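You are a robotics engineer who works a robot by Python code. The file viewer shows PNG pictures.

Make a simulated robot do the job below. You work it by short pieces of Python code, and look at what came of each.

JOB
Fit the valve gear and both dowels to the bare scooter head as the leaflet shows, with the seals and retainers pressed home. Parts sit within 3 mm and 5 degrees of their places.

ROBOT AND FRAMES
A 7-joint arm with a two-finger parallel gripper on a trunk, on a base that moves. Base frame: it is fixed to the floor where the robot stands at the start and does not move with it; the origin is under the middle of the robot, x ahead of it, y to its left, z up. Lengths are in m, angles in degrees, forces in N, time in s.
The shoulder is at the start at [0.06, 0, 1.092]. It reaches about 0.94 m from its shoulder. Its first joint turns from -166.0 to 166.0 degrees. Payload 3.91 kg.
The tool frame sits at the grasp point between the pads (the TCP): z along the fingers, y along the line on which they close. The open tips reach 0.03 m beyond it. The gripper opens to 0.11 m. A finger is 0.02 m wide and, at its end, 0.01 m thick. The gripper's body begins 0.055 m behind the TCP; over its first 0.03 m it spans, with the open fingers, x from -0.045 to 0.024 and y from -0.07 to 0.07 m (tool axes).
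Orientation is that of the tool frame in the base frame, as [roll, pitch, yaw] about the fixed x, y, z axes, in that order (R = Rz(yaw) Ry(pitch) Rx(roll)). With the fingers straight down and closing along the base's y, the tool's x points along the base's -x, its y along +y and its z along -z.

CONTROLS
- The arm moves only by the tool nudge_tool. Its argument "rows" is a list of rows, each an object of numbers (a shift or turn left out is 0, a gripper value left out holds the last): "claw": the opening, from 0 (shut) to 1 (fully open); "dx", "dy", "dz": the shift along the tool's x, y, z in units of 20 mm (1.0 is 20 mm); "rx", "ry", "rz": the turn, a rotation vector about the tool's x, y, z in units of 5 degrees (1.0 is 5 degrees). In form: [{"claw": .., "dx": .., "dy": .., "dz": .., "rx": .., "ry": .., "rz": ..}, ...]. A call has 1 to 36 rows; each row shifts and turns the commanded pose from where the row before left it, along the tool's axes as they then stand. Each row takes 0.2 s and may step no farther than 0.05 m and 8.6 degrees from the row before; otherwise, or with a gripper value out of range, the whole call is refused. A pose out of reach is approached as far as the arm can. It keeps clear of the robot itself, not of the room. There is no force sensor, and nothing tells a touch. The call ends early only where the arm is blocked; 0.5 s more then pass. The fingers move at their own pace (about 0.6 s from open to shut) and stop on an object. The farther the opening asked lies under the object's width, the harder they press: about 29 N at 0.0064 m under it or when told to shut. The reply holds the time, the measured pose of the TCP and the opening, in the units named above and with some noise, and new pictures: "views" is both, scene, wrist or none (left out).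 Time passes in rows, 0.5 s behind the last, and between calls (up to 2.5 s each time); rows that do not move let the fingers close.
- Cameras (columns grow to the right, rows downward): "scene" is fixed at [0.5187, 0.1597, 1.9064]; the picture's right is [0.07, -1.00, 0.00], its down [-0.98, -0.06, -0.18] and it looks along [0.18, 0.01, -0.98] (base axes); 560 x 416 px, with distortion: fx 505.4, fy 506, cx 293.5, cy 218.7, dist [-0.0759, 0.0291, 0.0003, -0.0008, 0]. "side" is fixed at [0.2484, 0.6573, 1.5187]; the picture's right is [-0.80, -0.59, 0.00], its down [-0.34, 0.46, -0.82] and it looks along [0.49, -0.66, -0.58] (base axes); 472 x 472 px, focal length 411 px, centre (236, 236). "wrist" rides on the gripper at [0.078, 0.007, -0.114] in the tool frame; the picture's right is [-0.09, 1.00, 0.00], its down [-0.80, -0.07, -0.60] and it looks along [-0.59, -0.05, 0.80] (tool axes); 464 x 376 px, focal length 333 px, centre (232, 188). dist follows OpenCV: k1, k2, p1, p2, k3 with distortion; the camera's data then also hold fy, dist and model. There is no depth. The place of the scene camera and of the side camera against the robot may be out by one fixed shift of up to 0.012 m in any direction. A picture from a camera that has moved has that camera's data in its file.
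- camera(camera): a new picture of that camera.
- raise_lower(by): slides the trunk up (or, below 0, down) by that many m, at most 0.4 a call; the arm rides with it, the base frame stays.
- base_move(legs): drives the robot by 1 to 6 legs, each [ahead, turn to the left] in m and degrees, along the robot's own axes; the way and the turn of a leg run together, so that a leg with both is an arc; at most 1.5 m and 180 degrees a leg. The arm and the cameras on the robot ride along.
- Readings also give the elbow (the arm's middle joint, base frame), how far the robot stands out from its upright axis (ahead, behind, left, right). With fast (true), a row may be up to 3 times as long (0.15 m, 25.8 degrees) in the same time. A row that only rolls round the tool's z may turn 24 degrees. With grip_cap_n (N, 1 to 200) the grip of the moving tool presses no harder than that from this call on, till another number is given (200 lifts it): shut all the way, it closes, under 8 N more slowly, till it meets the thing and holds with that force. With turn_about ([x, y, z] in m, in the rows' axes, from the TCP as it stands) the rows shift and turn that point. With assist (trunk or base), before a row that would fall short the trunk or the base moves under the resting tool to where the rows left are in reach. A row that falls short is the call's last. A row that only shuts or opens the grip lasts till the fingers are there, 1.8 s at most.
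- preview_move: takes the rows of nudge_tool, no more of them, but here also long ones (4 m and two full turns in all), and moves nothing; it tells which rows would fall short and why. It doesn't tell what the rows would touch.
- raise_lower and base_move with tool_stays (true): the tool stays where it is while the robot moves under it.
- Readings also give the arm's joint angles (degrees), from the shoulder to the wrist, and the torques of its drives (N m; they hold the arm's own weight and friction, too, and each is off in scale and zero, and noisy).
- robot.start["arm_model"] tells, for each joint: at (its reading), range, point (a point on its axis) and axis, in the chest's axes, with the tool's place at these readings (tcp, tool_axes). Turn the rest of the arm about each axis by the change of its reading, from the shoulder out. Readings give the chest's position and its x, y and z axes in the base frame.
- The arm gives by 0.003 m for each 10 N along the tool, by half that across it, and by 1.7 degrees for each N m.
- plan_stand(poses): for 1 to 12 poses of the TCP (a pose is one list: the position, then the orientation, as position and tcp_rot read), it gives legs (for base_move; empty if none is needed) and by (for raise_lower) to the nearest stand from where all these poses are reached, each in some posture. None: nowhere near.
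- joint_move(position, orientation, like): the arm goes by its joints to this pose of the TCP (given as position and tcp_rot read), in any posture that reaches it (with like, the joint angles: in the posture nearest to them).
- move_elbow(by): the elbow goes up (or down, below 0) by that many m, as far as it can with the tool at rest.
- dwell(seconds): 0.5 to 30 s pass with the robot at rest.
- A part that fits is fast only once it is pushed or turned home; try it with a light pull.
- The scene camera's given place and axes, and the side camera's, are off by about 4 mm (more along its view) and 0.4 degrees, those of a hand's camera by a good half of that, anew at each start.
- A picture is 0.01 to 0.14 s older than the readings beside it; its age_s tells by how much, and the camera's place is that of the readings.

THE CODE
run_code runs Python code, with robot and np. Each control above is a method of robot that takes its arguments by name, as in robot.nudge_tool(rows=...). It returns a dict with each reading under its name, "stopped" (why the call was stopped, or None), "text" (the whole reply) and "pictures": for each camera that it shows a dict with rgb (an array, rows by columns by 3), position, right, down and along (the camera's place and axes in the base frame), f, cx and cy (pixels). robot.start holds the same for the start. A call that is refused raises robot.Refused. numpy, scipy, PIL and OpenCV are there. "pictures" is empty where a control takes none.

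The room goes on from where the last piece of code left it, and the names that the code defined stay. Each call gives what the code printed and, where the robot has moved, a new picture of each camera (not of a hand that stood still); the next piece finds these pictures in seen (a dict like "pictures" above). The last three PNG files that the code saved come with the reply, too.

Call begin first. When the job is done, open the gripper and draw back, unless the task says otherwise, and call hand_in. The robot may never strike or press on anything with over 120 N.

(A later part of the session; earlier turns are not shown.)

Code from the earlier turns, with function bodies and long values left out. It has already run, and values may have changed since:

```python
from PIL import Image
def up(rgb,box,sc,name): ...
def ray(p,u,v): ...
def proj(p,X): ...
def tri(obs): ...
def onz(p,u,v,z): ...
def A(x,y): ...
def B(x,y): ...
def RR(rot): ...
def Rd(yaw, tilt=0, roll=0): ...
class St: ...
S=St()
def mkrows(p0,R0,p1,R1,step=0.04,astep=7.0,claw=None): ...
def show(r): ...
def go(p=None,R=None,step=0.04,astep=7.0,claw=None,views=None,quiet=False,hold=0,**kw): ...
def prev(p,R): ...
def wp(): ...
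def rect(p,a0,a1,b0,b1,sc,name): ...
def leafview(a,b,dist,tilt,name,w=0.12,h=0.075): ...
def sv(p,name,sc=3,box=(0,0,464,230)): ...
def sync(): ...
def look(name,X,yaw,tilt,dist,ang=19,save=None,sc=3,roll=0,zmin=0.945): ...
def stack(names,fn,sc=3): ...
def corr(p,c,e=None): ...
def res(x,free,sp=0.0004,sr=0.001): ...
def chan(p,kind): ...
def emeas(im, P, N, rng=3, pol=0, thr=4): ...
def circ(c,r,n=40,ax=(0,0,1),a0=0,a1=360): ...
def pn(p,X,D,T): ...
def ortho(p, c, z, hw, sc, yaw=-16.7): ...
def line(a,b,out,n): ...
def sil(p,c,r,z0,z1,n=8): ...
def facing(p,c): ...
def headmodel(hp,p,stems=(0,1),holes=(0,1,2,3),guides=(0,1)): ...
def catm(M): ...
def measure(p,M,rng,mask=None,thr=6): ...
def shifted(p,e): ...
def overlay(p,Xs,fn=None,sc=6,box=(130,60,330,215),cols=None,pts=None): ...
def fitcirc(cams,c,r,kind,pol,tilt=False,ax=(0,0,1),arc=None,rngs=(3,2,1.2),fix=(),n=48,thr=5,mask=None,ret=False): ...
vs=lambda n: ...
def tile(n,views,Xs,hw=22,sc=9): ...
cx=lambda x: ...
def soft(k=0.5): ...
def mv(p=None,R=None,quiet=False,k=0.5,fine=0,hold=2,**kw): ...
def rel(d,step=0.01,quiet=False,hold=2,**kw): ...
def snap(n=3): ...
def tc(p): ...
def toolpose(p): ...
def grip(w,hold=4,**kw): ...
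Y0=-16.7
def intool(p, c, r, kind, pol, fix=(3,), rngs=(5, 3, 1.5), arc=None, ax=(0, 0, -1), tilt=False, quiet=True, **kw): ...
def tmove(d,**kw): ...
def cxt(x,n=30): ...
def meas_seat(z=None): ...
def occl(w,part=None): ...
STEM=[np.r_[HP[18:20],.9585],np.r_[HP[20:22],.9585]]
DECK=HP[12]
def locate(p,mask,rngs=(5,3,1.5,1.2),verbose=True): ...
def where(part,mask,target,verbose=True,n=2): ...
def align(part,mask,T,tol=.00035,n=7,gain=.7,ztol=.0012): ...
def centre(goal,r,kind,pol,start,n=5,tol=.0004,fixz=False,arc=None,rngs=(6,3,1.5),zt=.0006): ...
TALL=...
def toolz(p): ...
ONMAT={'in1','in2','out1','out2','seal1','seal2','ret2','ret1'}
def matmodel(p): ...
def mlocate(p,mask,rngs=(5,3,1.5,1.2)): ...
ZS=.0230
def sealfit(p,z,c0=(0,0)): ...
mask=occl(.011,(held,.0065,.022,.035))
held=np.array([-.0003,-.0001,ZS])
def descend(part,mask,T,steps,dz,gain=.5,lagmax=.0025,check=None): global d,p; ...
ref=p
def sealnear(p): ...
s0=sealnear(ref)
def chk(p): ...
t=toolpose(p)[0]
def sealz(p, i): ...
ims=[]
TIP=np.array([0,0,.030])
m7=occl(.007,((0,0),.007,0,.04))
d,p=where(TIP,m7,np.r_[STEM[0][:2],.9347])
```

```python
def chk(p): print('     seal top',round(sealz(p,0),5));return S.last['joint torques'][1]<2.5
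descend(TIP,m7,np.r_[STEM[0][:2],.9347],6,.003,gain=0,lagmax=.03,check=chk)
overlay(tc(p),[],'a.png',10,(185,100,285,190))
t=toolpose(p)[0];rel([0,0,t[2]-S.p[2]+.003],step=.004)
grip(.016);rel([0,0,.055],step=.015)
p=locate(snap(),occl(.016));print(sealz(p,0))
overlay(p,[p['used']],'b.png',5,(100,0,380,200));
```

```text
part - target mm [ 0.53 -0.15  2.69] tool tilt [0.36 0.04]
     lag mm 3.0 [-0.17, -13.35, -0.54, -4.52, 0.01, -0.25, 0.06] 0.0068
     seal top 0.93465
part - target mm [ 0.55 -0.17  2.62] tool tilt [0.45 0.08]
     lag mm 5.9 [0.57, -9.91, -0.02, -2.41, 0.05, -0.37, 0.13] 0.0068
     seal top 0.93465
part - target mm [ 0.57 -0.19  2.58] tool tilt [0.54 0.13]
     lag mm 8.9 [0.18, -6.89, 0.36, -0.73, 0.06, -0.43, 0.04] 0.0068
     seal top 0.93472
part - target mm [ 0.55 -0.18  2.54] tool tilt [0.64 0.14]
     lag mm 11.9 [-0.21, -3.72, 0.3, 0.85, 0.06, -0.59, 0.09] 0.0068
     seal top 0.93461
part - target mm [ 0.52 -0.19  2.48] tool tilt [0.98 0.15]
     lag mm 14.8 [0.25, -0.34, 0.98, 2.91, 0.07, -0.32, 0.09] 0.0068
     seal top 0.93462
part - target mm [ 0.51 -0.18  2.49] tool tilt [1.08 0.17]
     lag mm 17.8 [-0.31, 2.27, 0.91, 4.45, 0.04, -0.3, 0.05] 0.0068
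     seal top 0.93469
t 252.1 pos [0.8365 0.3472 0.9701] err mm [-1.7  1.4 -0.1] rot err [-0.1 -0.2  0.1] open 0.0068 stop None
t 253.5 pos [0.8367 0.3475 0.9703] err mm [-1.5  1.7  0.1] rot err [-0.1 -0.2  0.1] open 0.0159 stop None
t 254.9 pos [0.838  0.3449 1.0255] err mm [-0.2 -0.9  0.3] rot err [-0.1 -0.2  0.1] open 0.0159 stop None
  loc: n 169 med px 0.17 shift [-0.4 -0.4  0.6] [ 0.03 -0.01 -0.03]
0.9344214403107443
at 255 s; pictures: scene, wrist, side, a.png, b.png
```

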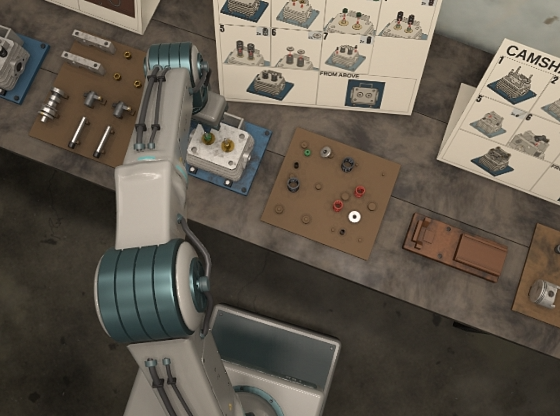

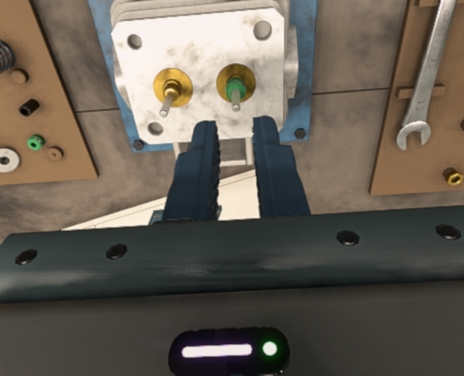

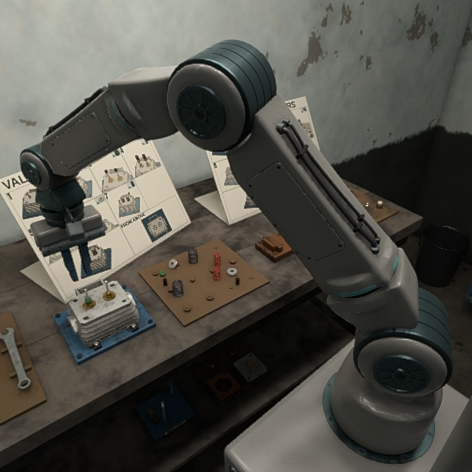

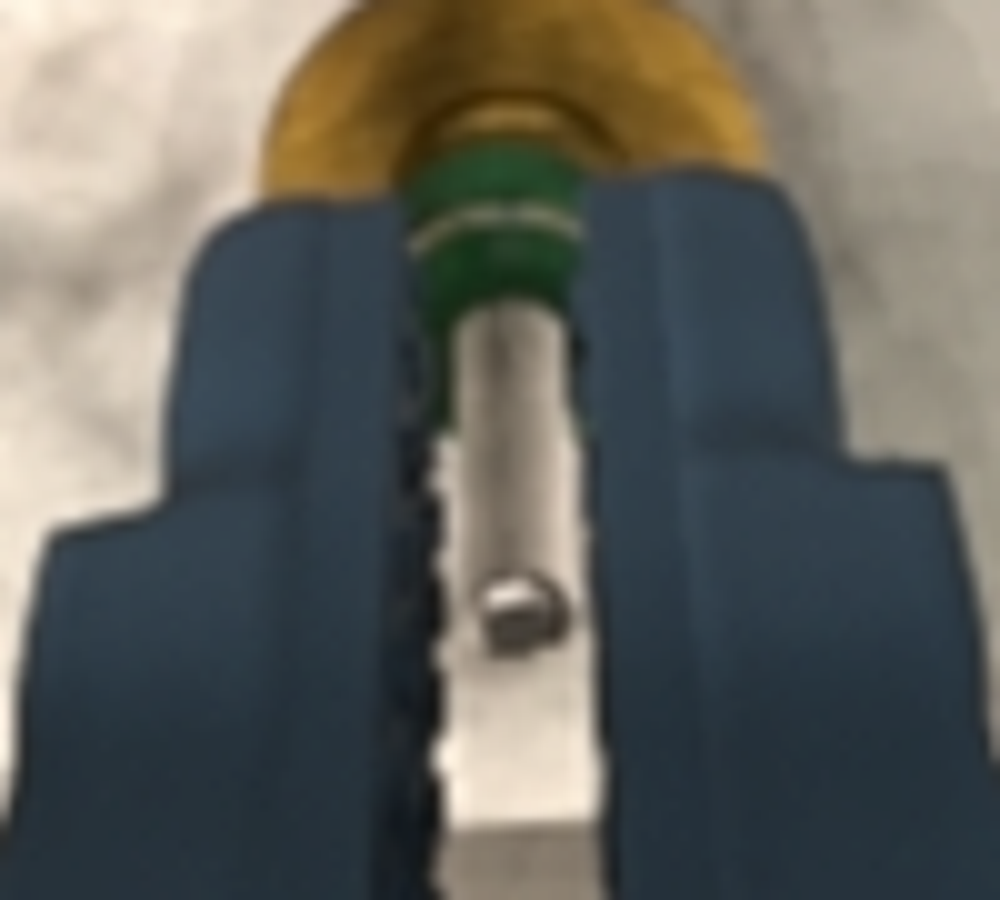

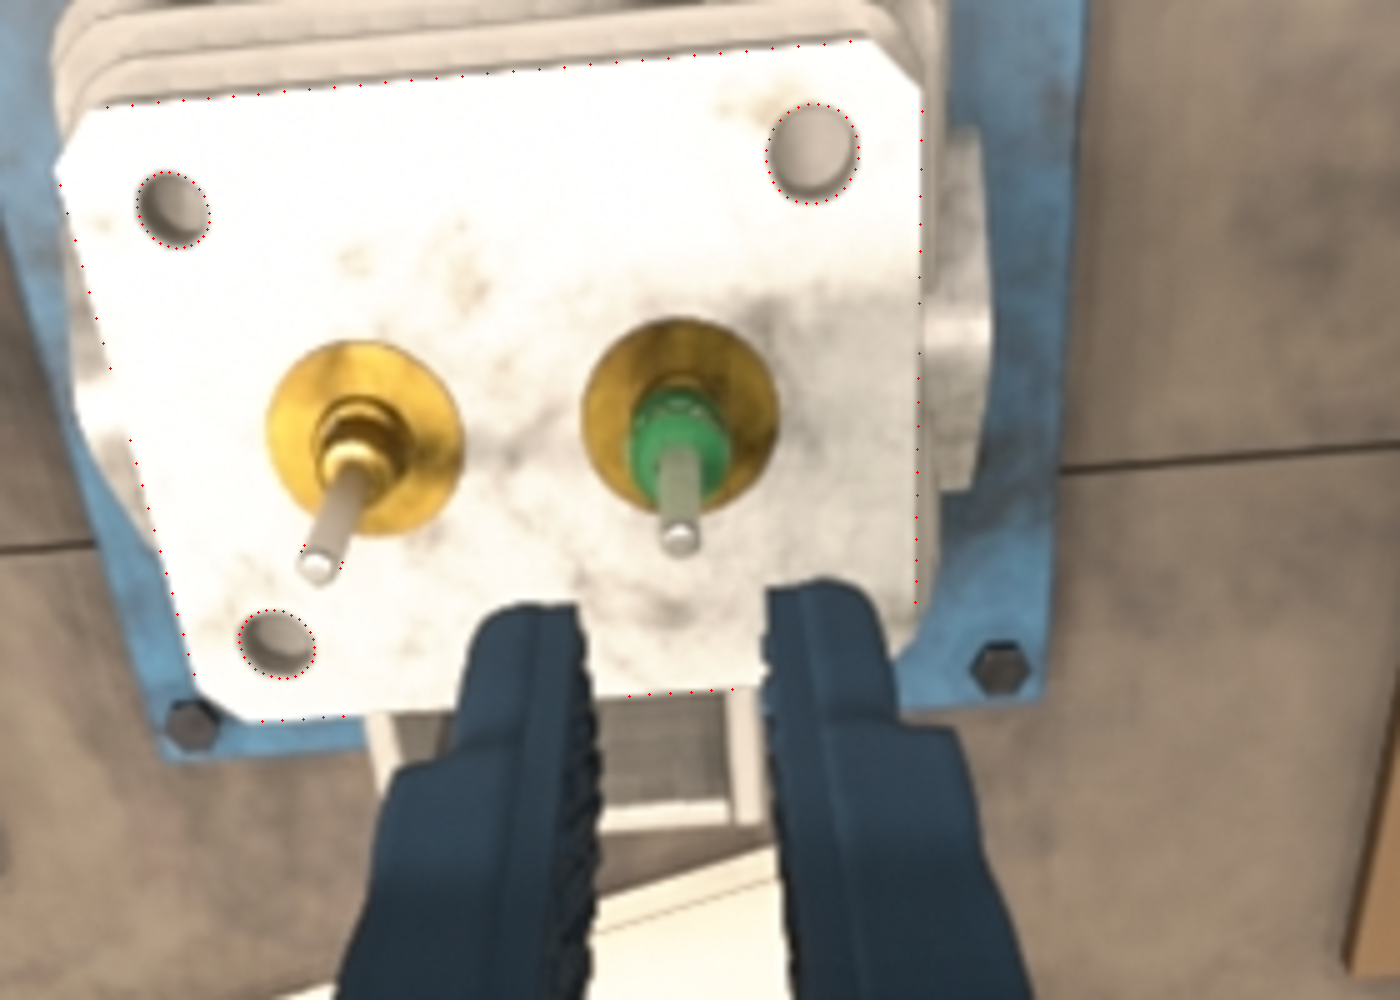

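```python
TIP=np.array([0,0,.0325])
mv([.8395,.16,1.02],Rd(12),claw=.020/.11);mv([.8395,.1443,.918],step=.03)
for goal in (.036,.0243,.0243):
    p=snap();q=mlocate(p,occl(.020));z=(toolpose(q)[0][2]*2+toolz(p))/3-.8672
    a,b=sealfit(p,z);print(a*1000,b*1000)
    tmove([a[0]*.8,a[1]*.8,z-goal],step=.004)
p=snap();q=mlocate(p,occl(.020));z=(toolpose(q)[0][2]*2+toolz(p))/3-.8672;a,b=sealfit(p,z);print(a*1000,b*1000,toolz(p),toolpose(q)[0])
overlay(tc(p),[cxt(a),cxt(b)],'a.png');
```

```text
t 257.3 pos [0.8381 0.1631 1.0195] err mm [-1.4  3.1 -0.5] rot err [ 0.1 -0.1  0. ] open 0.0198 stop None
t 258.9 pos [0.8378 0.1439 0.9177] err mm [-1.7 -0.4 -0.3] rot err [ 0.1 -0.1  0. ] open 0.0198 stop None
  mloc: n 89 med px 0.18 shift [ 0.  -0.2 -0.6] [ 0.01 -0.03 -0.19]
[ 0.0739  0.476  51.5242  6.1863  0.     -0.    ] [-0.1393  0.3844 50.5242  2.6584  0.     -0.    ]
t 260.7 pos [0.8398 0.1432 0.9036] err mm [ 0.4 -1.5  0.1] rot err [ 0.1 -0.1  0. ] open 0.0198 stop None
  mloc: n 78 med px 0.31 shift [ 0.5  0.1 -0.2] [ 0.02 -0.04 -0.06]
[ 0.3991 -0.4416 38.236   6.1628  0.     -0.    ] [ 0.3362 -0.3543 37.236   2.6817  0.     -0.    ]
t 262.5 pos [0.839  0.1433 0.8918] err mm [-0.1 -0.9  1.3] rot err [ 0.1 -0.1  0. ] open 0.0198 stop None
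  mloc: n 74 med px 0.31 shift [1.2 0.5 0.5] [ 0.04 -0.04 -0.09]
[ 0.0132  0.4651 25.9711  6.0627  0.     -0.    ] [ 0.0392  0.5449 24.9711  2.6761  0.     -0.    ]
t 263.7 pos [0.8375 0.144  0.8906] err mm [-1.5 -0.6  0.7] rot err [ 0.1 -0.1  0. ] open 0.0198 stop None
  mloc: n 74 med px 0.29 shift [0.4 0.3 0.4] [ 0.02 -0.02 -0.02]
[-0.8118 -0.7346 24.7413  5.956   0.     -0.    ] [-0.5345 -0.5664 23.7413  2.6591  0.     -0.    ] 0.8906387658496706 [0.8387 0.1446 0.8911]
at 264 s; pictures: scene, wrist, side, a.png
```

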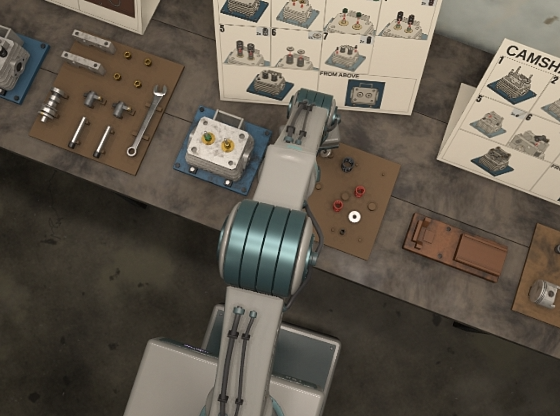

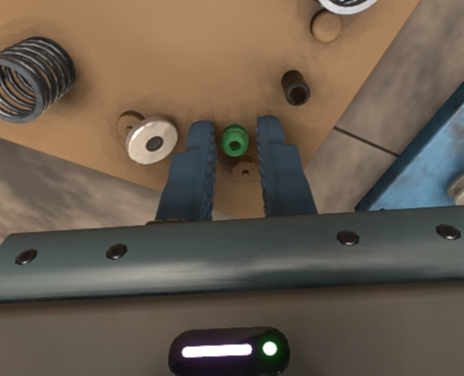

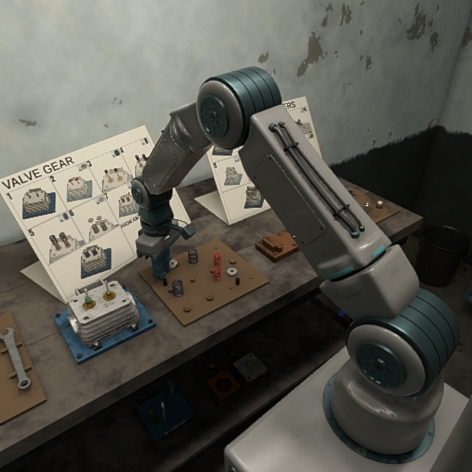

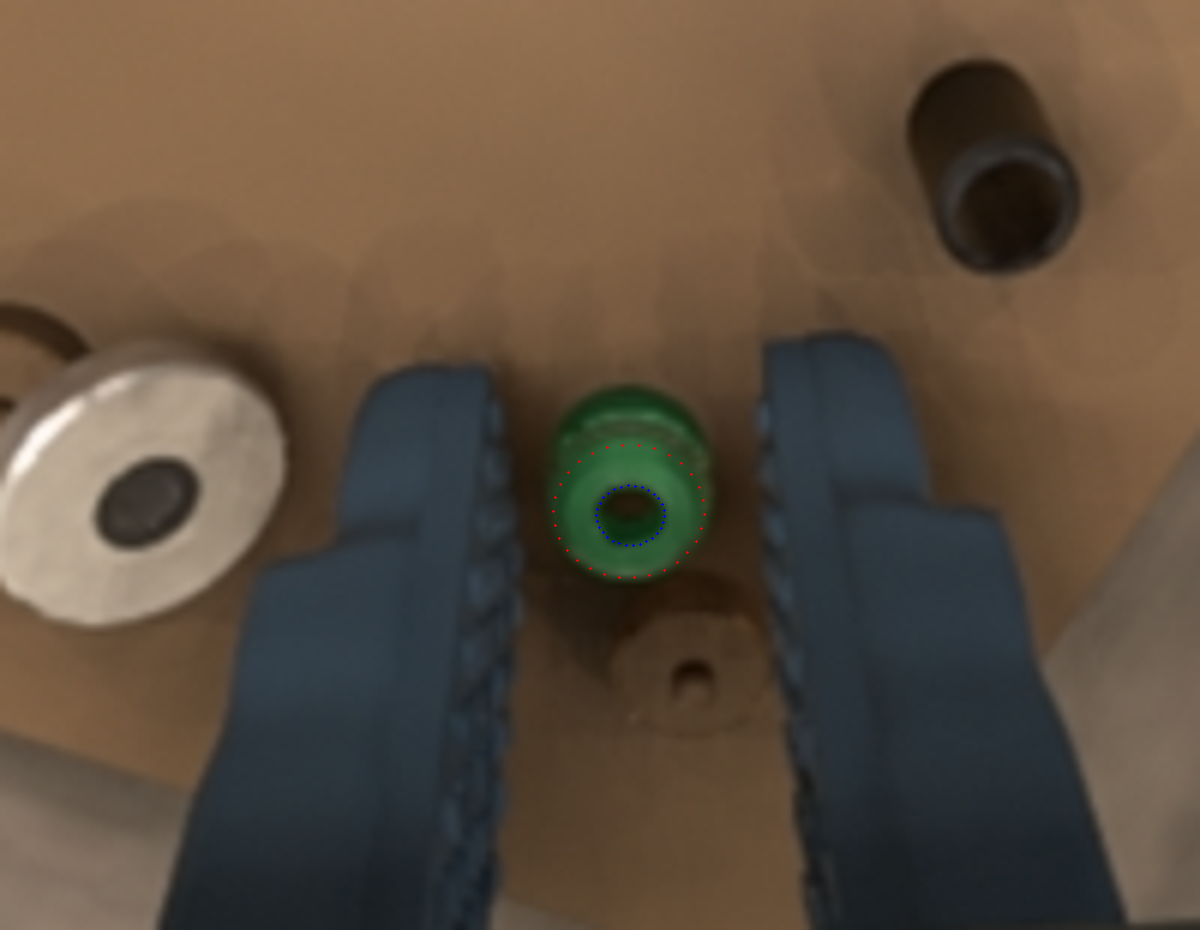

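```python
ZS=.0238
grip(.016,hold=2);grip(0.0,grip_cap_n=15);grip(0.0,grip_cap_n=200,hold=2)
rel([0,0,.012],step=.004);rel([0,0,.04],step=.02);ONMAT.discard('seal1')
rel([0,0,.08],step=.03);mv([*STEM[1][:2],1.02],Rd(Y0))
p=snap()
a=intool(p,[-.0005,0,ZS+.001],.0061,'gray',1,fix=(2,3),rngs=(3,1.5),arc=(120,240));print(a*1000)
b=intool(p,[-.0005,0,ZS+.0103],.0061,'gray',1,fix=(2,3),rngs=(3,1.5),arc=(-60,60));print(b*1000)
held=np.r_[(a[:2]+b[:2])/2-[.0002,0],ZS];mask=occl(.012,(held,.0065,.022,.035))
TALL.append((STEM[0],.0065,DECK,.935))
d,p=where(held,mask,STEM[1])
overlay(p,[p['used'],circ(STEM[1],.0025,16)[0]],'a.png',5,(100,0,380,200));
```

```text
t 265.0 pos [0.8376 0.1441 0.8905] err mm [-1.4 -0.5  0.6] rot err [ 0.1 -0.1  0. ] open 0.0156 stop None
t 266.4 pos [0.8378 0.1442 0.8905] err mm [-1.2 -0.4  0.6] rot err [ 0.1 -0.1  0. ] open 0.012 stop None
t 267.1 pos [0.8379 0.1442 0.8904] err mm [-1.1 -0.4  0.5] rot err [ 0.1 -0.1  0. ] open 0.0119 stop None
t 268.2 pos [0.8386 0.144  0.9033] err mm [-0.4 -0.6  1.4] rot err [ 0.1 -0.1  0. ] open 0.0119 stop None
t 269.2 pos [0.8384 0.1445 0.9423] err mm [-0.6 -0.1  0.4] rot err [ 0.1 -0.1  0. ] open 0.0119 stop None
t 270.2 pos [0.8397 0.1447 1.0227] err mm [0.7 0.1 0.8] rot err [ 0.1 -0.1 -0.1] open 0.0119 stop None
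t 271.8 pos [0.8247 0.3066 1.0205] err mm [-0.8  0.3  0.5] rot err [-0.  -0.1 -0.2] open 0.0119 stop None
[-0.7916 -0.115  24.8     6.1     0.     -0.    ]
[-1.0728 -0.1845 34.1     6.1     0.     -0.    ]
  loc: n 163 med px 0.17 shift [ 0.7 -0.3  0. ] [-0.06  0.   -0.01]
part - target mm [ 0.03 -0.49 38.39] tool tilt [0.05 0.03]
at 273 s; pictures: scene, wrist, side, a.png
```

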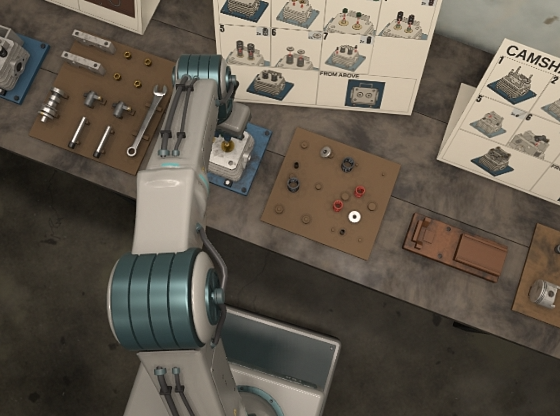

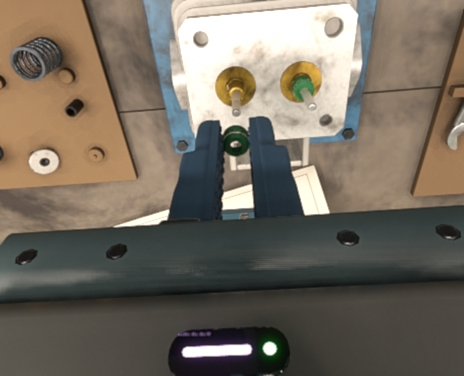

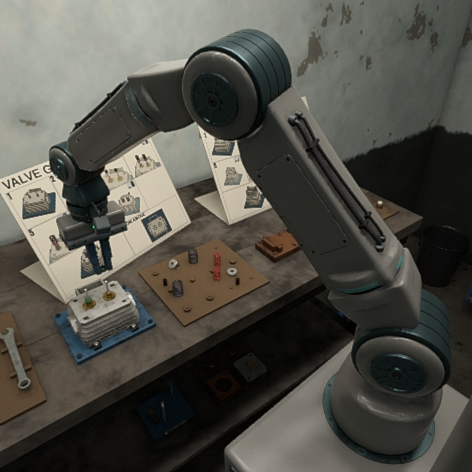

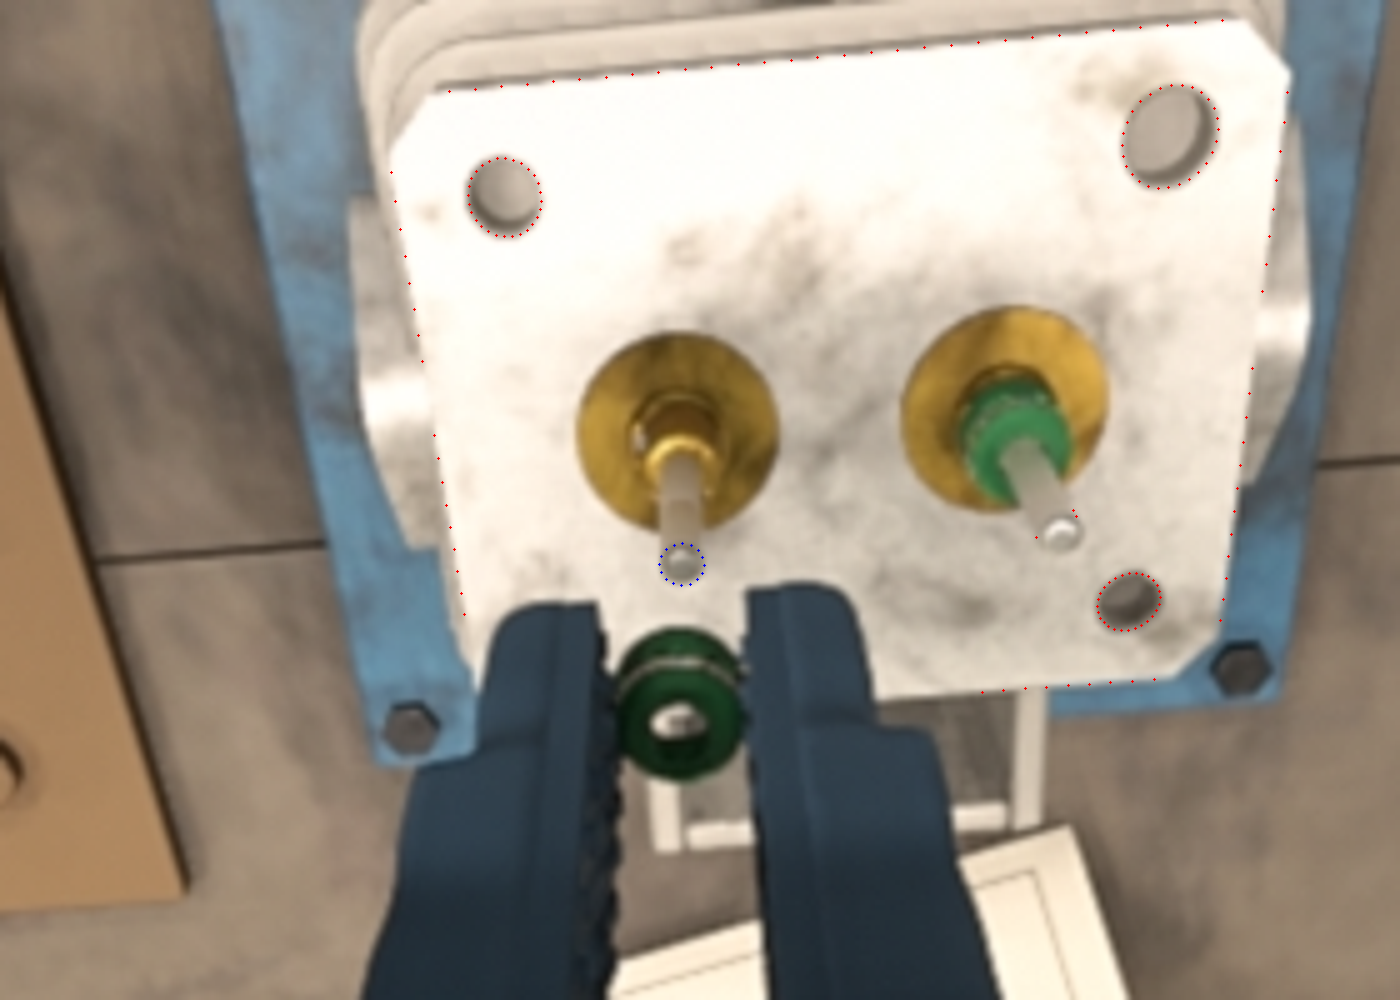

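```python
rel([-d[0],-d[1],-d[2]+.014],step=.008)
d,p=align(held,mask,STEM[1]+[0,0,.0135],tol=.0007,n=3)
rel([-d[0]*.5,-d[1]*.5,-.007],step=.003)
d,p=align(held,mask,STEM[1]+[0,0,.006],tol=.00045,n=5,gain=.5)
d,p=where(held,mask,STEM[1],verbose=False);ref=p
descend(held,mask,STEM[1],6,.0015)
overlay(p,[circ(STEM[1],.0025,16)[0]],'a.png',10,(185,100,285,190));
```

```text
t 274.1 pos [0.8237 0.3075 0.9958] err mm [-1.7  0.7  0.2] rot err [-0.1 -0.1 -0.1] open 0.0119 stop None
part - target mm [-0.06  0.08 -0.28] tool tilt [0.05 0.04]
t 275.7 pos [0.8248 0.3081 0.9886] err mm [-0.7  1.3 -0. ] rot err [-0.1 -0.1 -0.1] open 0.0119 stop None
part - target mm [0.67 0.49 0.33] tool tilt [0.06 0.07]
part - target mm [ 0.82 -0.4   0.23] tool tilt [0.03 0.07]
part - target mm [-0.1  -0.21  1.24] tool tilt [ 0.01 -0.03]
part - target mm [ 0.17 -0.1  -0.19] tool tilt [0.03 0.05]
part - target mm [ 0.15 -0.12  5.84] tool tilt [0.03 0.05]
part - target mm [0.29 0.06 4.35] tool tilt [-0.05  0.04]
     lag mm 0.0 [0.05, -18.85, -0.75, -8.09, -0.03, 0.05, 0.11] 0.0119
part - target mm [0.34 0.16 3.03] tool tilt [0.02 0.03]
     lag mm 0.2 [0.05, -19.11, -0.55, -7.37, -0.01, -0.01, 0.05] 0.0119
part - target mm [0.25 0.21 2.1 ] tool tilt [-0.01  0.03]
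     lag mm 0.8 [0.29, -18.11, -0.58, -7.35, -0.07, 0.04, 0.09] 0.0119
part - target mm [ 0.23 -0.01 -0.32] tool tilt [0.09 0.  ]
     lag mm -0.2 [0.21, -18.82, -0.09, -7.82, -0.02, -0.05, 0.06] 0.0119
part - target mm [ 0.21  0.1  -1.36] tool tilt [ 0.09 -0.02]
     lag mm 0.3 [0.38, -18.75, -0.36, -7.42, -0.05, 0.0, 0.1] 0.0119
part - target mm [ 0.23 -0.37 -2.91] tool tilt [0.04 0.16]
     lag mm 0.2 [0.67, -18.66, -1.43, -7.31, -0.19, -0.07, 0.14] 0.0119
at 288 s; pictures: scene, wrist, side, a.png
```

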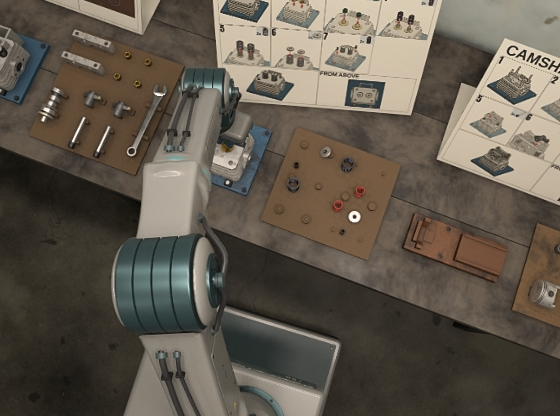

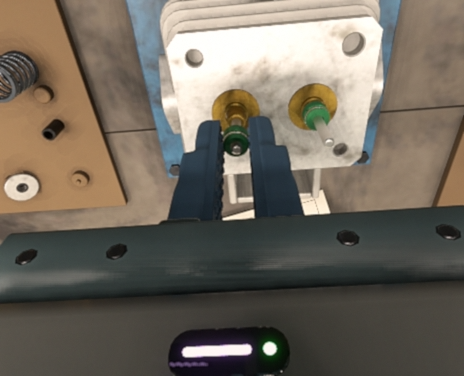

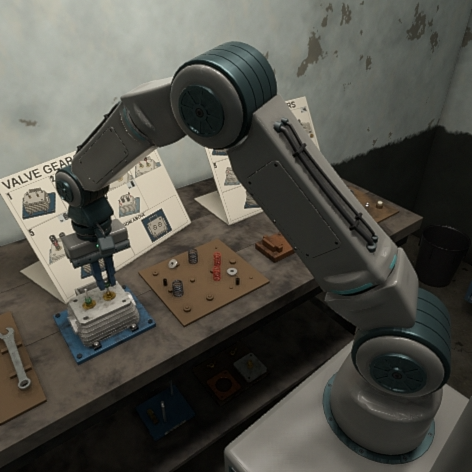

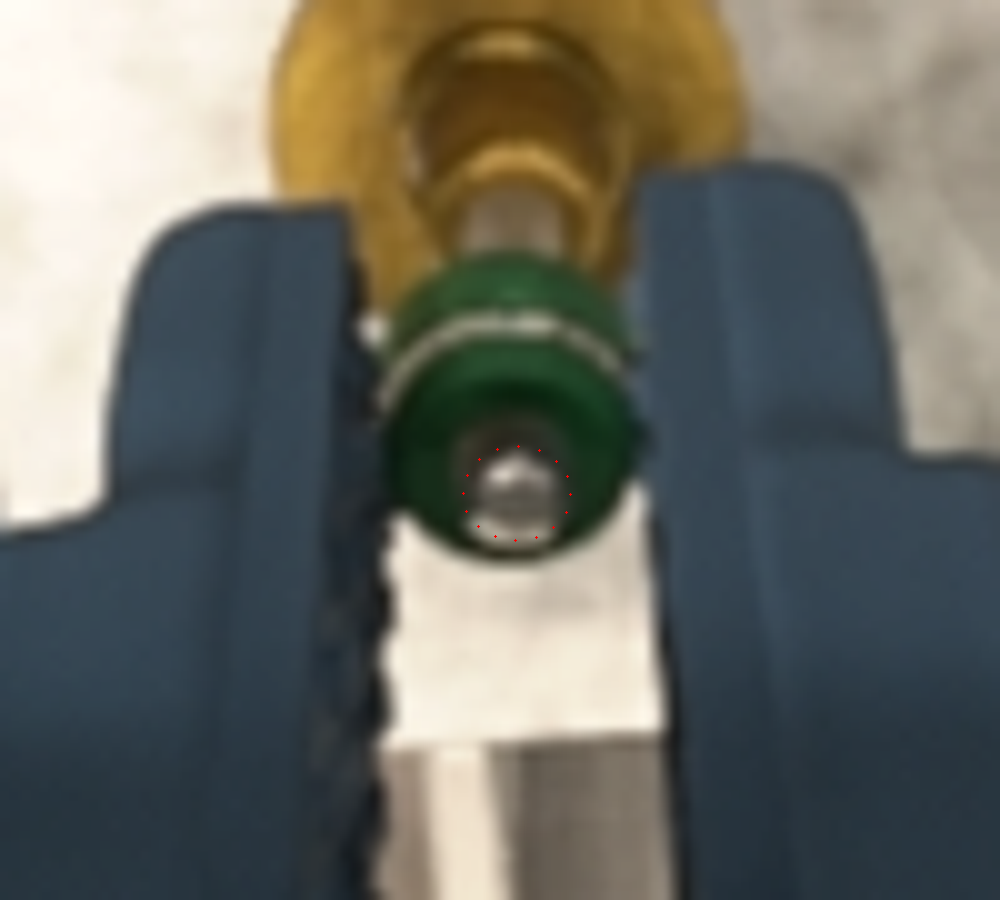

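```python
descend(held,mask,STEM[1],5,.003,gain=.1)
def chk(p): print('     seal top',round(sealz(p,1),5));return S.last['joint torques'][1]<2.0
descend(held,mask,STEM[1],9,.0018,gain=0,lagmax=.009,check=chk)
t=toolpose(p)[0];rel([0,0,t[2]-S.p[2]],step=.003)
grip(.020);rel([0,0,.014],step=.004);grip(.010)
T=np.r_[STEM[1][:2],.9347]
d,p=align(TIP,m7,T+[0,0,.003],tol=.0005,n=4,gain=.6)
grip(.007);d,p=where(TIP,m7,T);print(sealz(p,1))
overlay(tc(p),[],'a.png',10,(185,100,285,190));
```

```text
part - target mm [-0.07 -0.25 -5.54] tool tilt [0.05 0.09]
     lag mm 0.4 [0.18, -18.96, -0.56, -7.68, 0.0, 0.11, 0.11] 0.0119
part - target mm [-0.59  0.14 -8.8 ] tool tilt [0.08 0.01]
     lag mm 0.1 [0.36, -18.19, -0.51, -6.92, -0.02, 0.21, 0.05] 0.0119
part - target mm [ -0.49   0.05 -12.36] tool tilt [ 0.1  -0.02]
     lag mm -0.4 [0.38, -18.87, -0.48, -7.02, -0.01, 0.01, 0.11] 0.0119
part - target mm [ -0.2   -0.18 -14.76] tool tilt [-0.    0.04]
     lag mm 0.2 [-0.17, -18.84, -0.85, -7.05, 0.04, 0.03, 0.06] 0.0119
part - target mm [  0.02   0.14 -18.1 ] tool tilt [0.05 0.06]
     lag mm -0.2 [0.36, -19.15, -0.09, -7.02, -0.06, 0.1, 0.1] 0.0119
part - target mm [  0.13   0.23 -19.23] tool tilt [0.05 0.02]
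     lag mm 0.7 [0.34, -19.07, -0.5, -7.04, -0.09, 0.07, 0.07] 0.0119
     seal top 0.93917
part - target mm [  0.08   0.3  -21.36] tool tilt [0.03 0.02]
     lag mm 0.3 [0.06, -19.43, -0.89, -6.9, -0.07, 0.03, 0.08] 0.0119
     seal top 0.93683
part - target mm [ -0.2    0.01 -22.99] tool tilt [0.15 0.15]
     lag mm 0.5 [0.62, -18.97, -1.43, -6.8, -0.31, 0.5, 0.09] 0.0119
     seal top 0.93485
part - target mm [ -0.27   0.01 -22.94] tool tilt [0.27 0.11]
     lag mm 2.4 [0.4, -15.97, -0.82, -5.29, -0.2, 0.58, 0.1] 0.0119
     seal top 0.93472
part - target mm [ -0.32   0.02 -23.03] tool tilt [0.25 0.09]
     lag mm 4.1 [0.32, -14.08, -0.51, -3.49, -0.08, 0.52, 0.16] 0.0119
     seal top 0.93468
part - target mm [ -0.33   0.02 -23.08] tool tilt [0.35 0.19]
     lag mm 5.8 [1.26, -13.53, -1.01, -3.37, -0.42, 0.42, 0.08] 0.0119
     seal top 0.93486
part - target mm [ -0.16  -0.   -23.15] tool tilt [0.44 0.23]
     lag mm 7.6 [1.43, -11.07, -1.05, -1.72, -0.41, 0.45, 0.13] 0.0119
     seal top 0.93482
part - target mm [ -0.03  -0.01 -23.43] tool tilt [0.54 0.23]
     lag mm 9.1 [1.36, -8.76, -0.99, -1.2, -0.37, 0.32, 0.04] 0.0119
     seal top 0.93484
t 305.5 pos [0.8246 0.3065 0.9599] err mm [ 0.4 -0.2  1. ] rot err [ 0.  -0.2  0. ] open 0.0119 stop None
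t 306.9 pos [0.8229 0.3062 0.9604] err mm [-1.3 -0.5  1.5] rot err [0.1 0.3 0. ] open 0.0198 stop None
t 308.2 pos [0.8234 0.306  0.9737] err mm [-0.8 -0.7  0.8] rot err [0.1 0.2 0. ] open 0.0198 stop None
t 309.6 pos [0.8234 0.307  0.9742] err mm [-0.8  0.3  1.3] rot err [0.1 0.3 0. ] open 0.0096 stop None
part - target mm [-2.06  0.04  3.18] tool tilt [-0.26  0.04]
part - target mm [-0.71 -0.66  1.77] tool tilt [-0.3   0.02]
part - target mm [-0.6   0.51  0.31] tool tilt [-0.38  0.1 ]
part - target mm [-0.41 -0.36  0.14] tool tilt [-0.29  0.06]
t 314.9 pos [0.8251 0.3056 0.9709] err mm [-1.1 -1.2  1. ] rot err [0.1 0.3 0. ] open 0.0075 stop None
  loc: n 158 med px 0.18 shift [ 0.2 -0.  -0.1] [-0.06 -0.01 -0.07]
part - target mm [-0.12 -0.03  2.77] tool tilt [-0.3   0.05]
0.9349634368449491
at 315 s; pictures: scene, wrist, side, a.png
```

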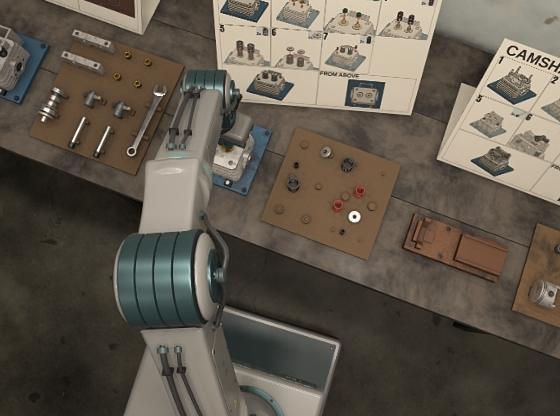

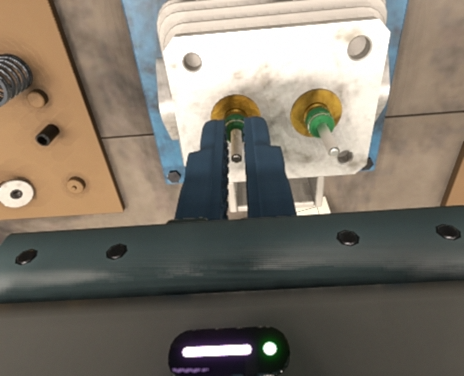

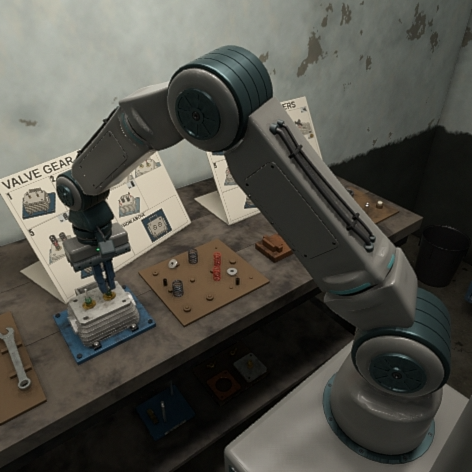

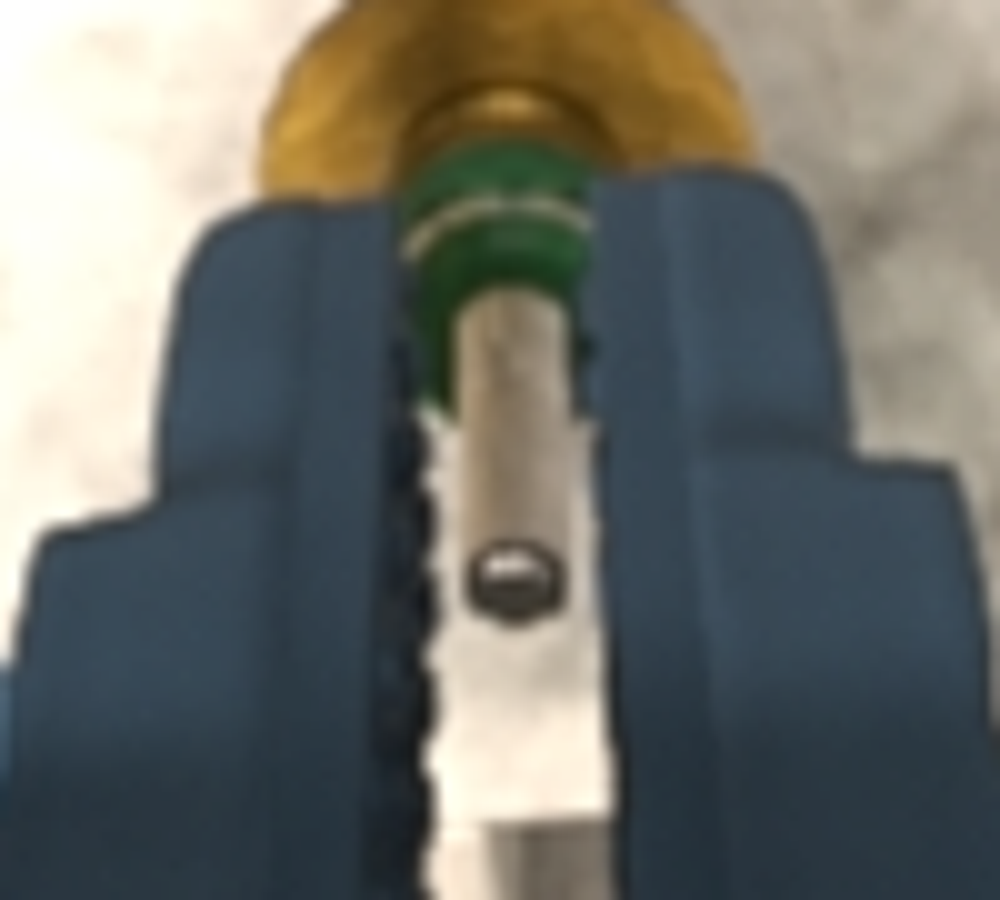

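```python
def chk(p): print('     seal top',round(sealz(p,1),5));return S.last['joint torques'][1]<0
descend(TIP,m7,T,8,.003,gain=0,lagmax=.03,check=chk)
t=toolpose(p)[0];rel([0,0,t[2]-S.p[2]+.002],step=.004)
grip(.020);rel([0,0,-.011],step=.004)
d,p=align(TIP,mask,T+[0,0,-.0085],tol=.0005,n=3,gain=.6)
grip(0.0,grip_cap_n=8,hold=6)
for k in range(4):
    d,p=where(TIP,mask,T,verbose=False);print('   seal top',round(sealz(p,1),5),S.last['joint torques'],S.last['opening'])
    if k<3:rel([0,0,.002],quiet=True)
grip(.020,grip_cap_n=200);rel([0,0,.07],step=.015)
TALL.append((STEM[1],.0065,DECK,.935))
p=locate(snap(),occl(.02));print(sealz(p,0),sealz(p,1))
overlay(p,[p['used']],'b.png',5,(100,0,380,200));
```

```text
part - target mm [-0.12  0.15  0.29] tool tilt [-0.31  0.13]
     lag mm 0.5 [0.44, -18.14, -0.29, -6.32, -0.04, 0.11, 0.08] 0.0075
     seal top 0.93466
part - target mm [-0.06  0.14  0.22] tool tilt [-0.21  0.09]
     lag mm 3.5 [0.45, -15.29, 0.36, -5.26, 0.0, -0.01, 0.04] 0.0075
     seal top 0.93482
part - target mm [-0.04  0.1   0.11] tool tilt [-0.09  0.19]
     lag mm 6.3 [0.36, -12.38, -0.15, -3.2, -0.2, -0.11, 0.09] 0.0075
     seal top 0.93481
part - target mm [-0.02  0.12  0.06] tool tilt [0.02 0.15]
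     lag mm 9.3 [0.39, -9.22, 0.12, -2.14, -0.07, -0.24, 0.05] 0.0075
     seal top 0.93485
part - target mm [0.01 0.15 0.02] tool tilt [-0.03  0.12]
     lag mm 12.3 [0.01, -6.32, 0.52, -1.08, 0.1, -0.77, 0.11] 0.0075
     seal top 0.9348
part - target mm [ 0.02  0.12 -0.07] tool tilt [0.22 0.16]
     lag mm 15.2 [-0.13, -3.17, 0.32, 1.03, 0.03, -0.56, 0.05] 0.0075
     seal top 0.93499
part - target mm [-0.07  0.14 -0.01] tool tilt [0.31 0.11]
     lag mm 18.2 [-0.44, 0.19, 0.09, 2.63, -0.02, -0.58, 0.1] 0.0075
     seal top 0.93476
check failed
t 326.1 pos [0.8258 0.3061 0.9699] err mm [-0.4 -0.7  0.7] rot err [0.1 0.3 0. ] open 0.0075 stop None
t 327.5 pos [0.826  0.3062 0.9698] err mm [-0.2 -0.6  0.6] rot err [0.1 0.3 0. ] open 0.0204 stop None
t 328.6 pos [0.8238 0.3061 0.9577] err mm [-2.4 -0.7 -0.5] rot err [0.1 0.3 0. ] open 0.0204 stop None
part - target mm [-0.26  0.1  -0.78] tool tilt [-0.3   0.04]
t 331.3 pos [0.8241 0.3064 0.9575] err mm [-2.1 -0.4 -0.7] rot err [0.1 0.3 0. ] open 0.0124 stop None
part - target mm [-0.22  0.11 -9.45] tool tilt [-0.32  0.23]
   seal top 0.93483 [-0.29, -18.99, -0.8, -7.28, -0.02, -0.04, 0.07] 0.0124
part - target mm [-0.15  0.19 -9.34] tool tilt [-0.36  0.02]
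   seal top 0.93488 [-0.22, -21.6, -0.19, -8.87, 0.09, -0.12, 0.09] 0.0124
part - target mm [-0.69  0.25 -5.42] tool tilt [-0.17  0.11]
   seal top 0.93777 [0.12, -18.27, -0.6, -6.76, 0.01, 0.28, 0.07] 0.0124
part - target mm [-0.17 -0.37 -2.96] tool tilt [-0.31 -0.06]
   seal top 0.9348 [1.43, -19.33, -1.08, -7.45, -0.32, 0.19, 0.08] 0.0124
t 337.4 pos [0.8255 0.3051 0.9638] err mm [-0.7 -1.7 -0.4] rot err [-0.3  0.2  0. ] open 0.0205 stop None
t 338.9 pos [0.8249 0.3075 1.0356] err mm [-1.3  0.7  1.4] rot err [-0.3  0.2  0. ] open 0.0205 stop None
  loc: n 180 med px 0.18 shift [0.3 0.5 0.1] [ 0.02  0.01 -0.02]
0.9343228659642466 0.9349754578542564
at 339 s; pictures: scene, wrist, side, b.png
```

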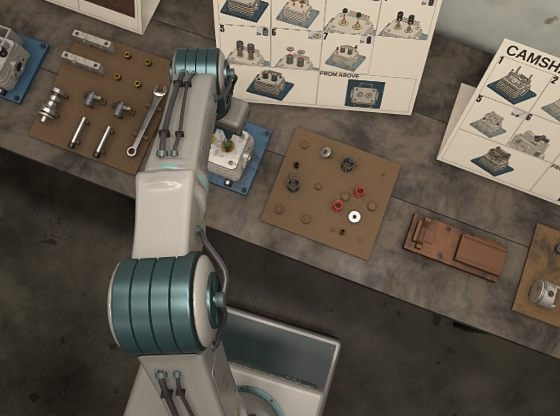

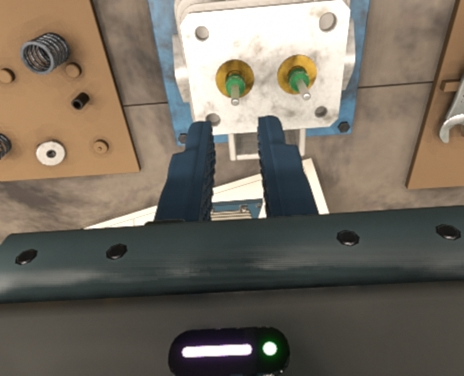

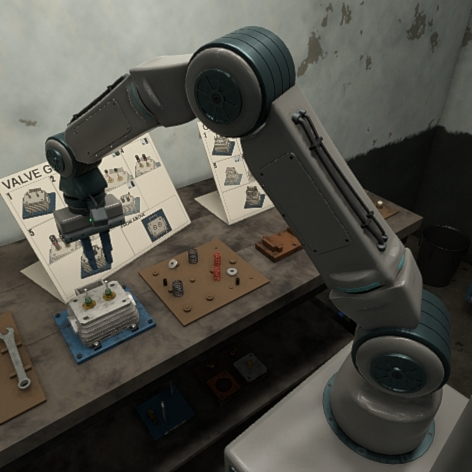

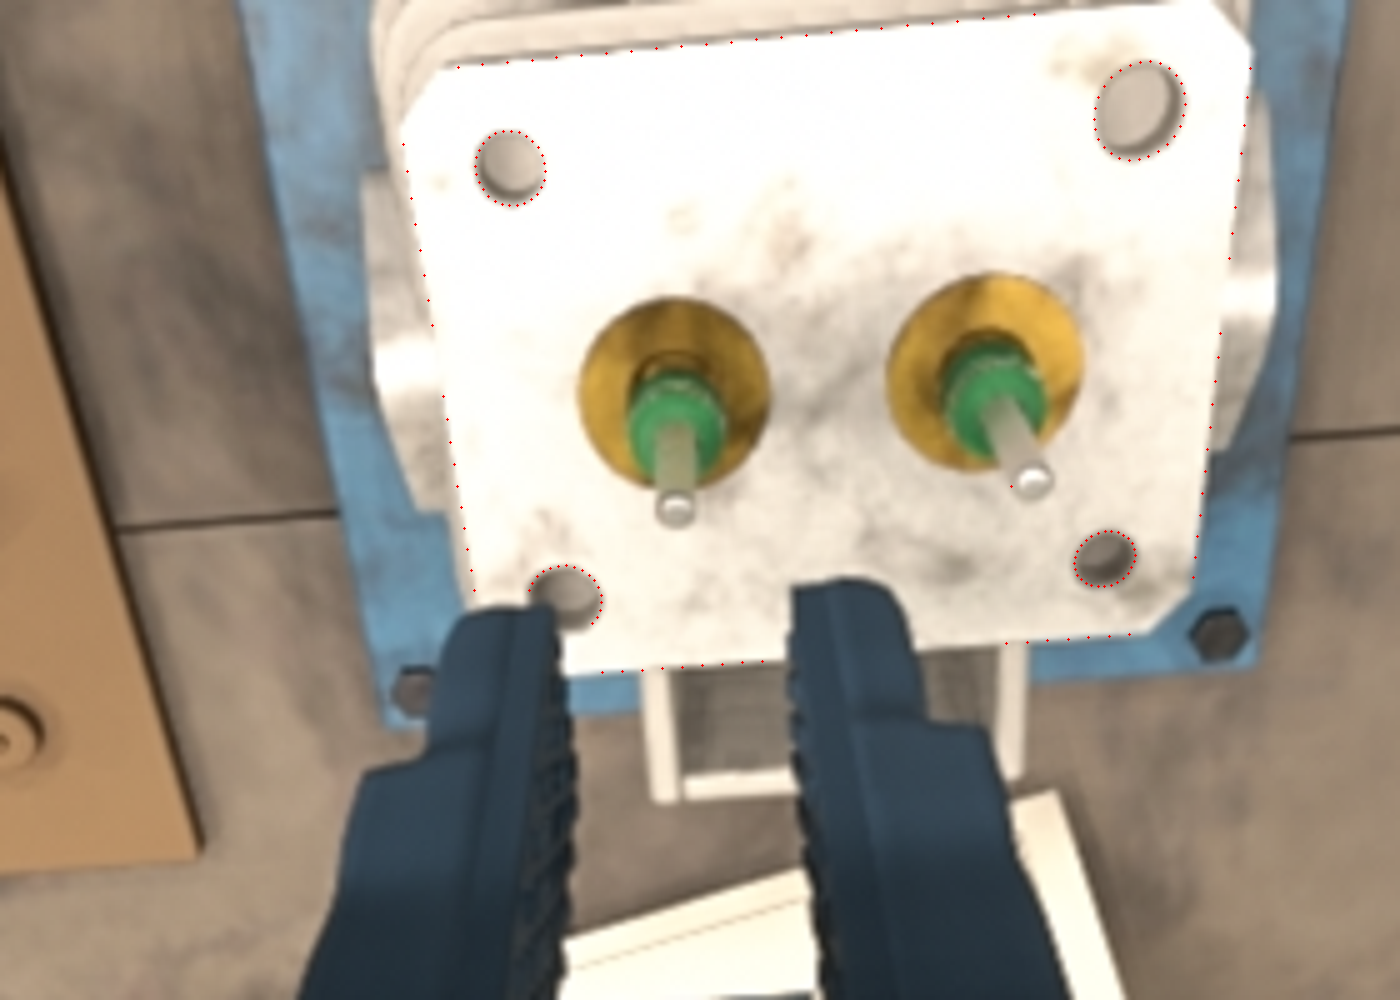

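```python
def toppress(i,ztop,tq=-3,w=.007):
    global d,p
    T=np.r_[STEM[i][:2],ztop]
    d,p=where(TIP,occl(.02),T,verbose=False)
    rel([-d[0],-d[1],-d[2]+.030],step=.015);grip(.012)
    d,p=where(TIP,m7,T,verbose=False);rel([-d[0]*.7,-d[1]*.7,-d[2]+.004],step=.006)
    d,p=align(TIP,m7,T+[0,0,.003],tol=.0005,n=4,gain=.6)
    grip(w);d,p=where(TIP,m7,T);print(sealz(p,i))
    def chk(p): print('     seal top',round(sealz(p,i),5));return S.last['joint torques'][1]<tq
    descend(TIP,m7,T,3,.0015,gain=0,lagmax=.03,check=chk)
    descend(TIP,m7,T,6,.003,gain=0,lagmax=.03,check=chk)
    t=toolpose(p)[0];rel([0,0,t[2]-S.p[2]+.002],step=.004)
toppress(1,.9347)
grip(.022);rel([0,0,.02],step=.005);rel([0,0,.035],step=.015)
p=locate(snap(),occl(.022));print(sealz(p,0),sealz(p,1))
overlay(p,[p['used']],'b.png',5,(100,0,380,200));
```

```text
part - target mm [-0.16  0.41 67.91] tool tilt [-0.26 -0.09]
t 341.1 pos [0.8257 0.3063 0.9974] err mm [-0.6 -0.1  1.1] rot err [-0.3  0.2  0. ] open 0.0205 stop None
t 342.5 pos [0.8258 0.3066 0.9972] err mm [-0.5  0.2  0.9] rot err [-0.3  0.2  0. ] open 0.0123 stop None
part - target mm [ 0.39 -0.03 30.25] tool tilt [-0.24 -0.08]
t 344.5 pos [0.8252 0.3049 0.9703] err mm [-0.9 -1.5  0.3] rot err [-0.2  0.2  0. ] open 0.0123 stop None
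part - target mm [-0.01 -1.22  0.01] tool tilt [-0.31 -0.12]
part - target mm [ 0.05 -0.14 -0.23] tool tilt [-0.25 -0.02]
t 347.6 pos [0.8244 0.3069 0.97  ] err mm [-1.7 -0.2 -0. ] rot err [-0.3  0.2  0. ] open 0.0067 stop None
  loc: n 164 med px 0.19 shift [-0.3 -0.2  0.6] [-0.02 -0.03  0.02]
part - target mm [-0.88  0.04  2.77] tool tilt [-0.32 -0.1 ]
0.9346718881177034
part - target mm [-0.8  0.2  1.7] tool tilt [-0.25 -0.16]
     lag mm 0.4 [0.3, -19.12, -0.15, -7.07, 0.0, 0.07, 0.0] 0.0067
     seal top 0.93473
part - target mm [-0.64 -0.66  0.4 ] tool tilt [-0.24 -0.12]
     lag mm 0.6 [0.79, -18.86, -0.82, -7.06, -0.07, 0.08, 0.08] 0.0067
     seal top 0.93453
part - target mm [-0.63 -0.68  0.21] tool tilt [-0.21 -0.11]
     lag mm 1.9 [0.05, -17.5, -0.78, -6.85, 0.04, 0.05, 0.05] 0.0067
     seal top 0.93467
part - target mm [-0.61 -0.66  0.18] tool tilt [-0.14 -0.07]
     lag mm 3.0 [-0.13, -13.28, 0.11, -4.47, -0.04, -0.12, 0.09] 0.0067
     seal top 0.93473
part - target mm [-0.55 -0.65  0.07] tool tilt [-0.07 -0.06]
     lag mm 5.9 [-0.02, -11.4, 0.24, -3.16, 0.07, -0.26, 0.09] 0.0067
     seal top 0.93471
part - target mm [-0.56 -0.62  0.05] tool tilt [ 0.14 -0.09]
     lag mm 8.8 [0.44, -7.35, 0.71, -0.83, 0.03, -0.37, 0.08] 0.0067
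     seal top 0.93469
part - target mm [-0.62 -0.61  0.11] tool tilt [ 0.25 -0.04]
     lag mm 11.9 [0.33, -3.96, 0.18, 0.52, 0.02, -0.51, 0.0] 0.0067
     seal top 0.93462
part - target mm [-0.53 -0.62  0.04] tool tilt [ 0.25 -0.03]
     lag mm 14.8 [-0.24, -1.05, 0.69, 1.94, -0.05, -0.64, 0.06] 0.0067
     seal top 0.9348
check failed
t 359.2 pos [0.8248 0.3061 0.9684] err mm [-1.3 -1.  -0.8] rot err [-0.2  0.3  0.1] open 0.0067 stop None
t 360.6 pos [0.8249 0.3062 0.9685] err mm [-1.2 -0.9 -0.7] rot err [-0.2  0.3  0.1] open 0.022 stop None
t 361.9 pos [0.8254 0.3047 0.9894] err mm [-0.7 -2.4  0.2] rot err [-0.2  0.3  0.1] open 0.022 stop None
t 363.0 pos [0.8269 0.3061 1.0245] err mm [ 0.8 -1.   0.3] rot err [-0.2  0.3  0.1] open 0.022 stop None
  loc: n 174 med px 0.17 shift [0.3 0.2 0.4] [-0.01 -0.    0.02]
0.9346501166900736 0.9350526880843418
at 364 s; pictures: scene, wrist, side, b.png
```

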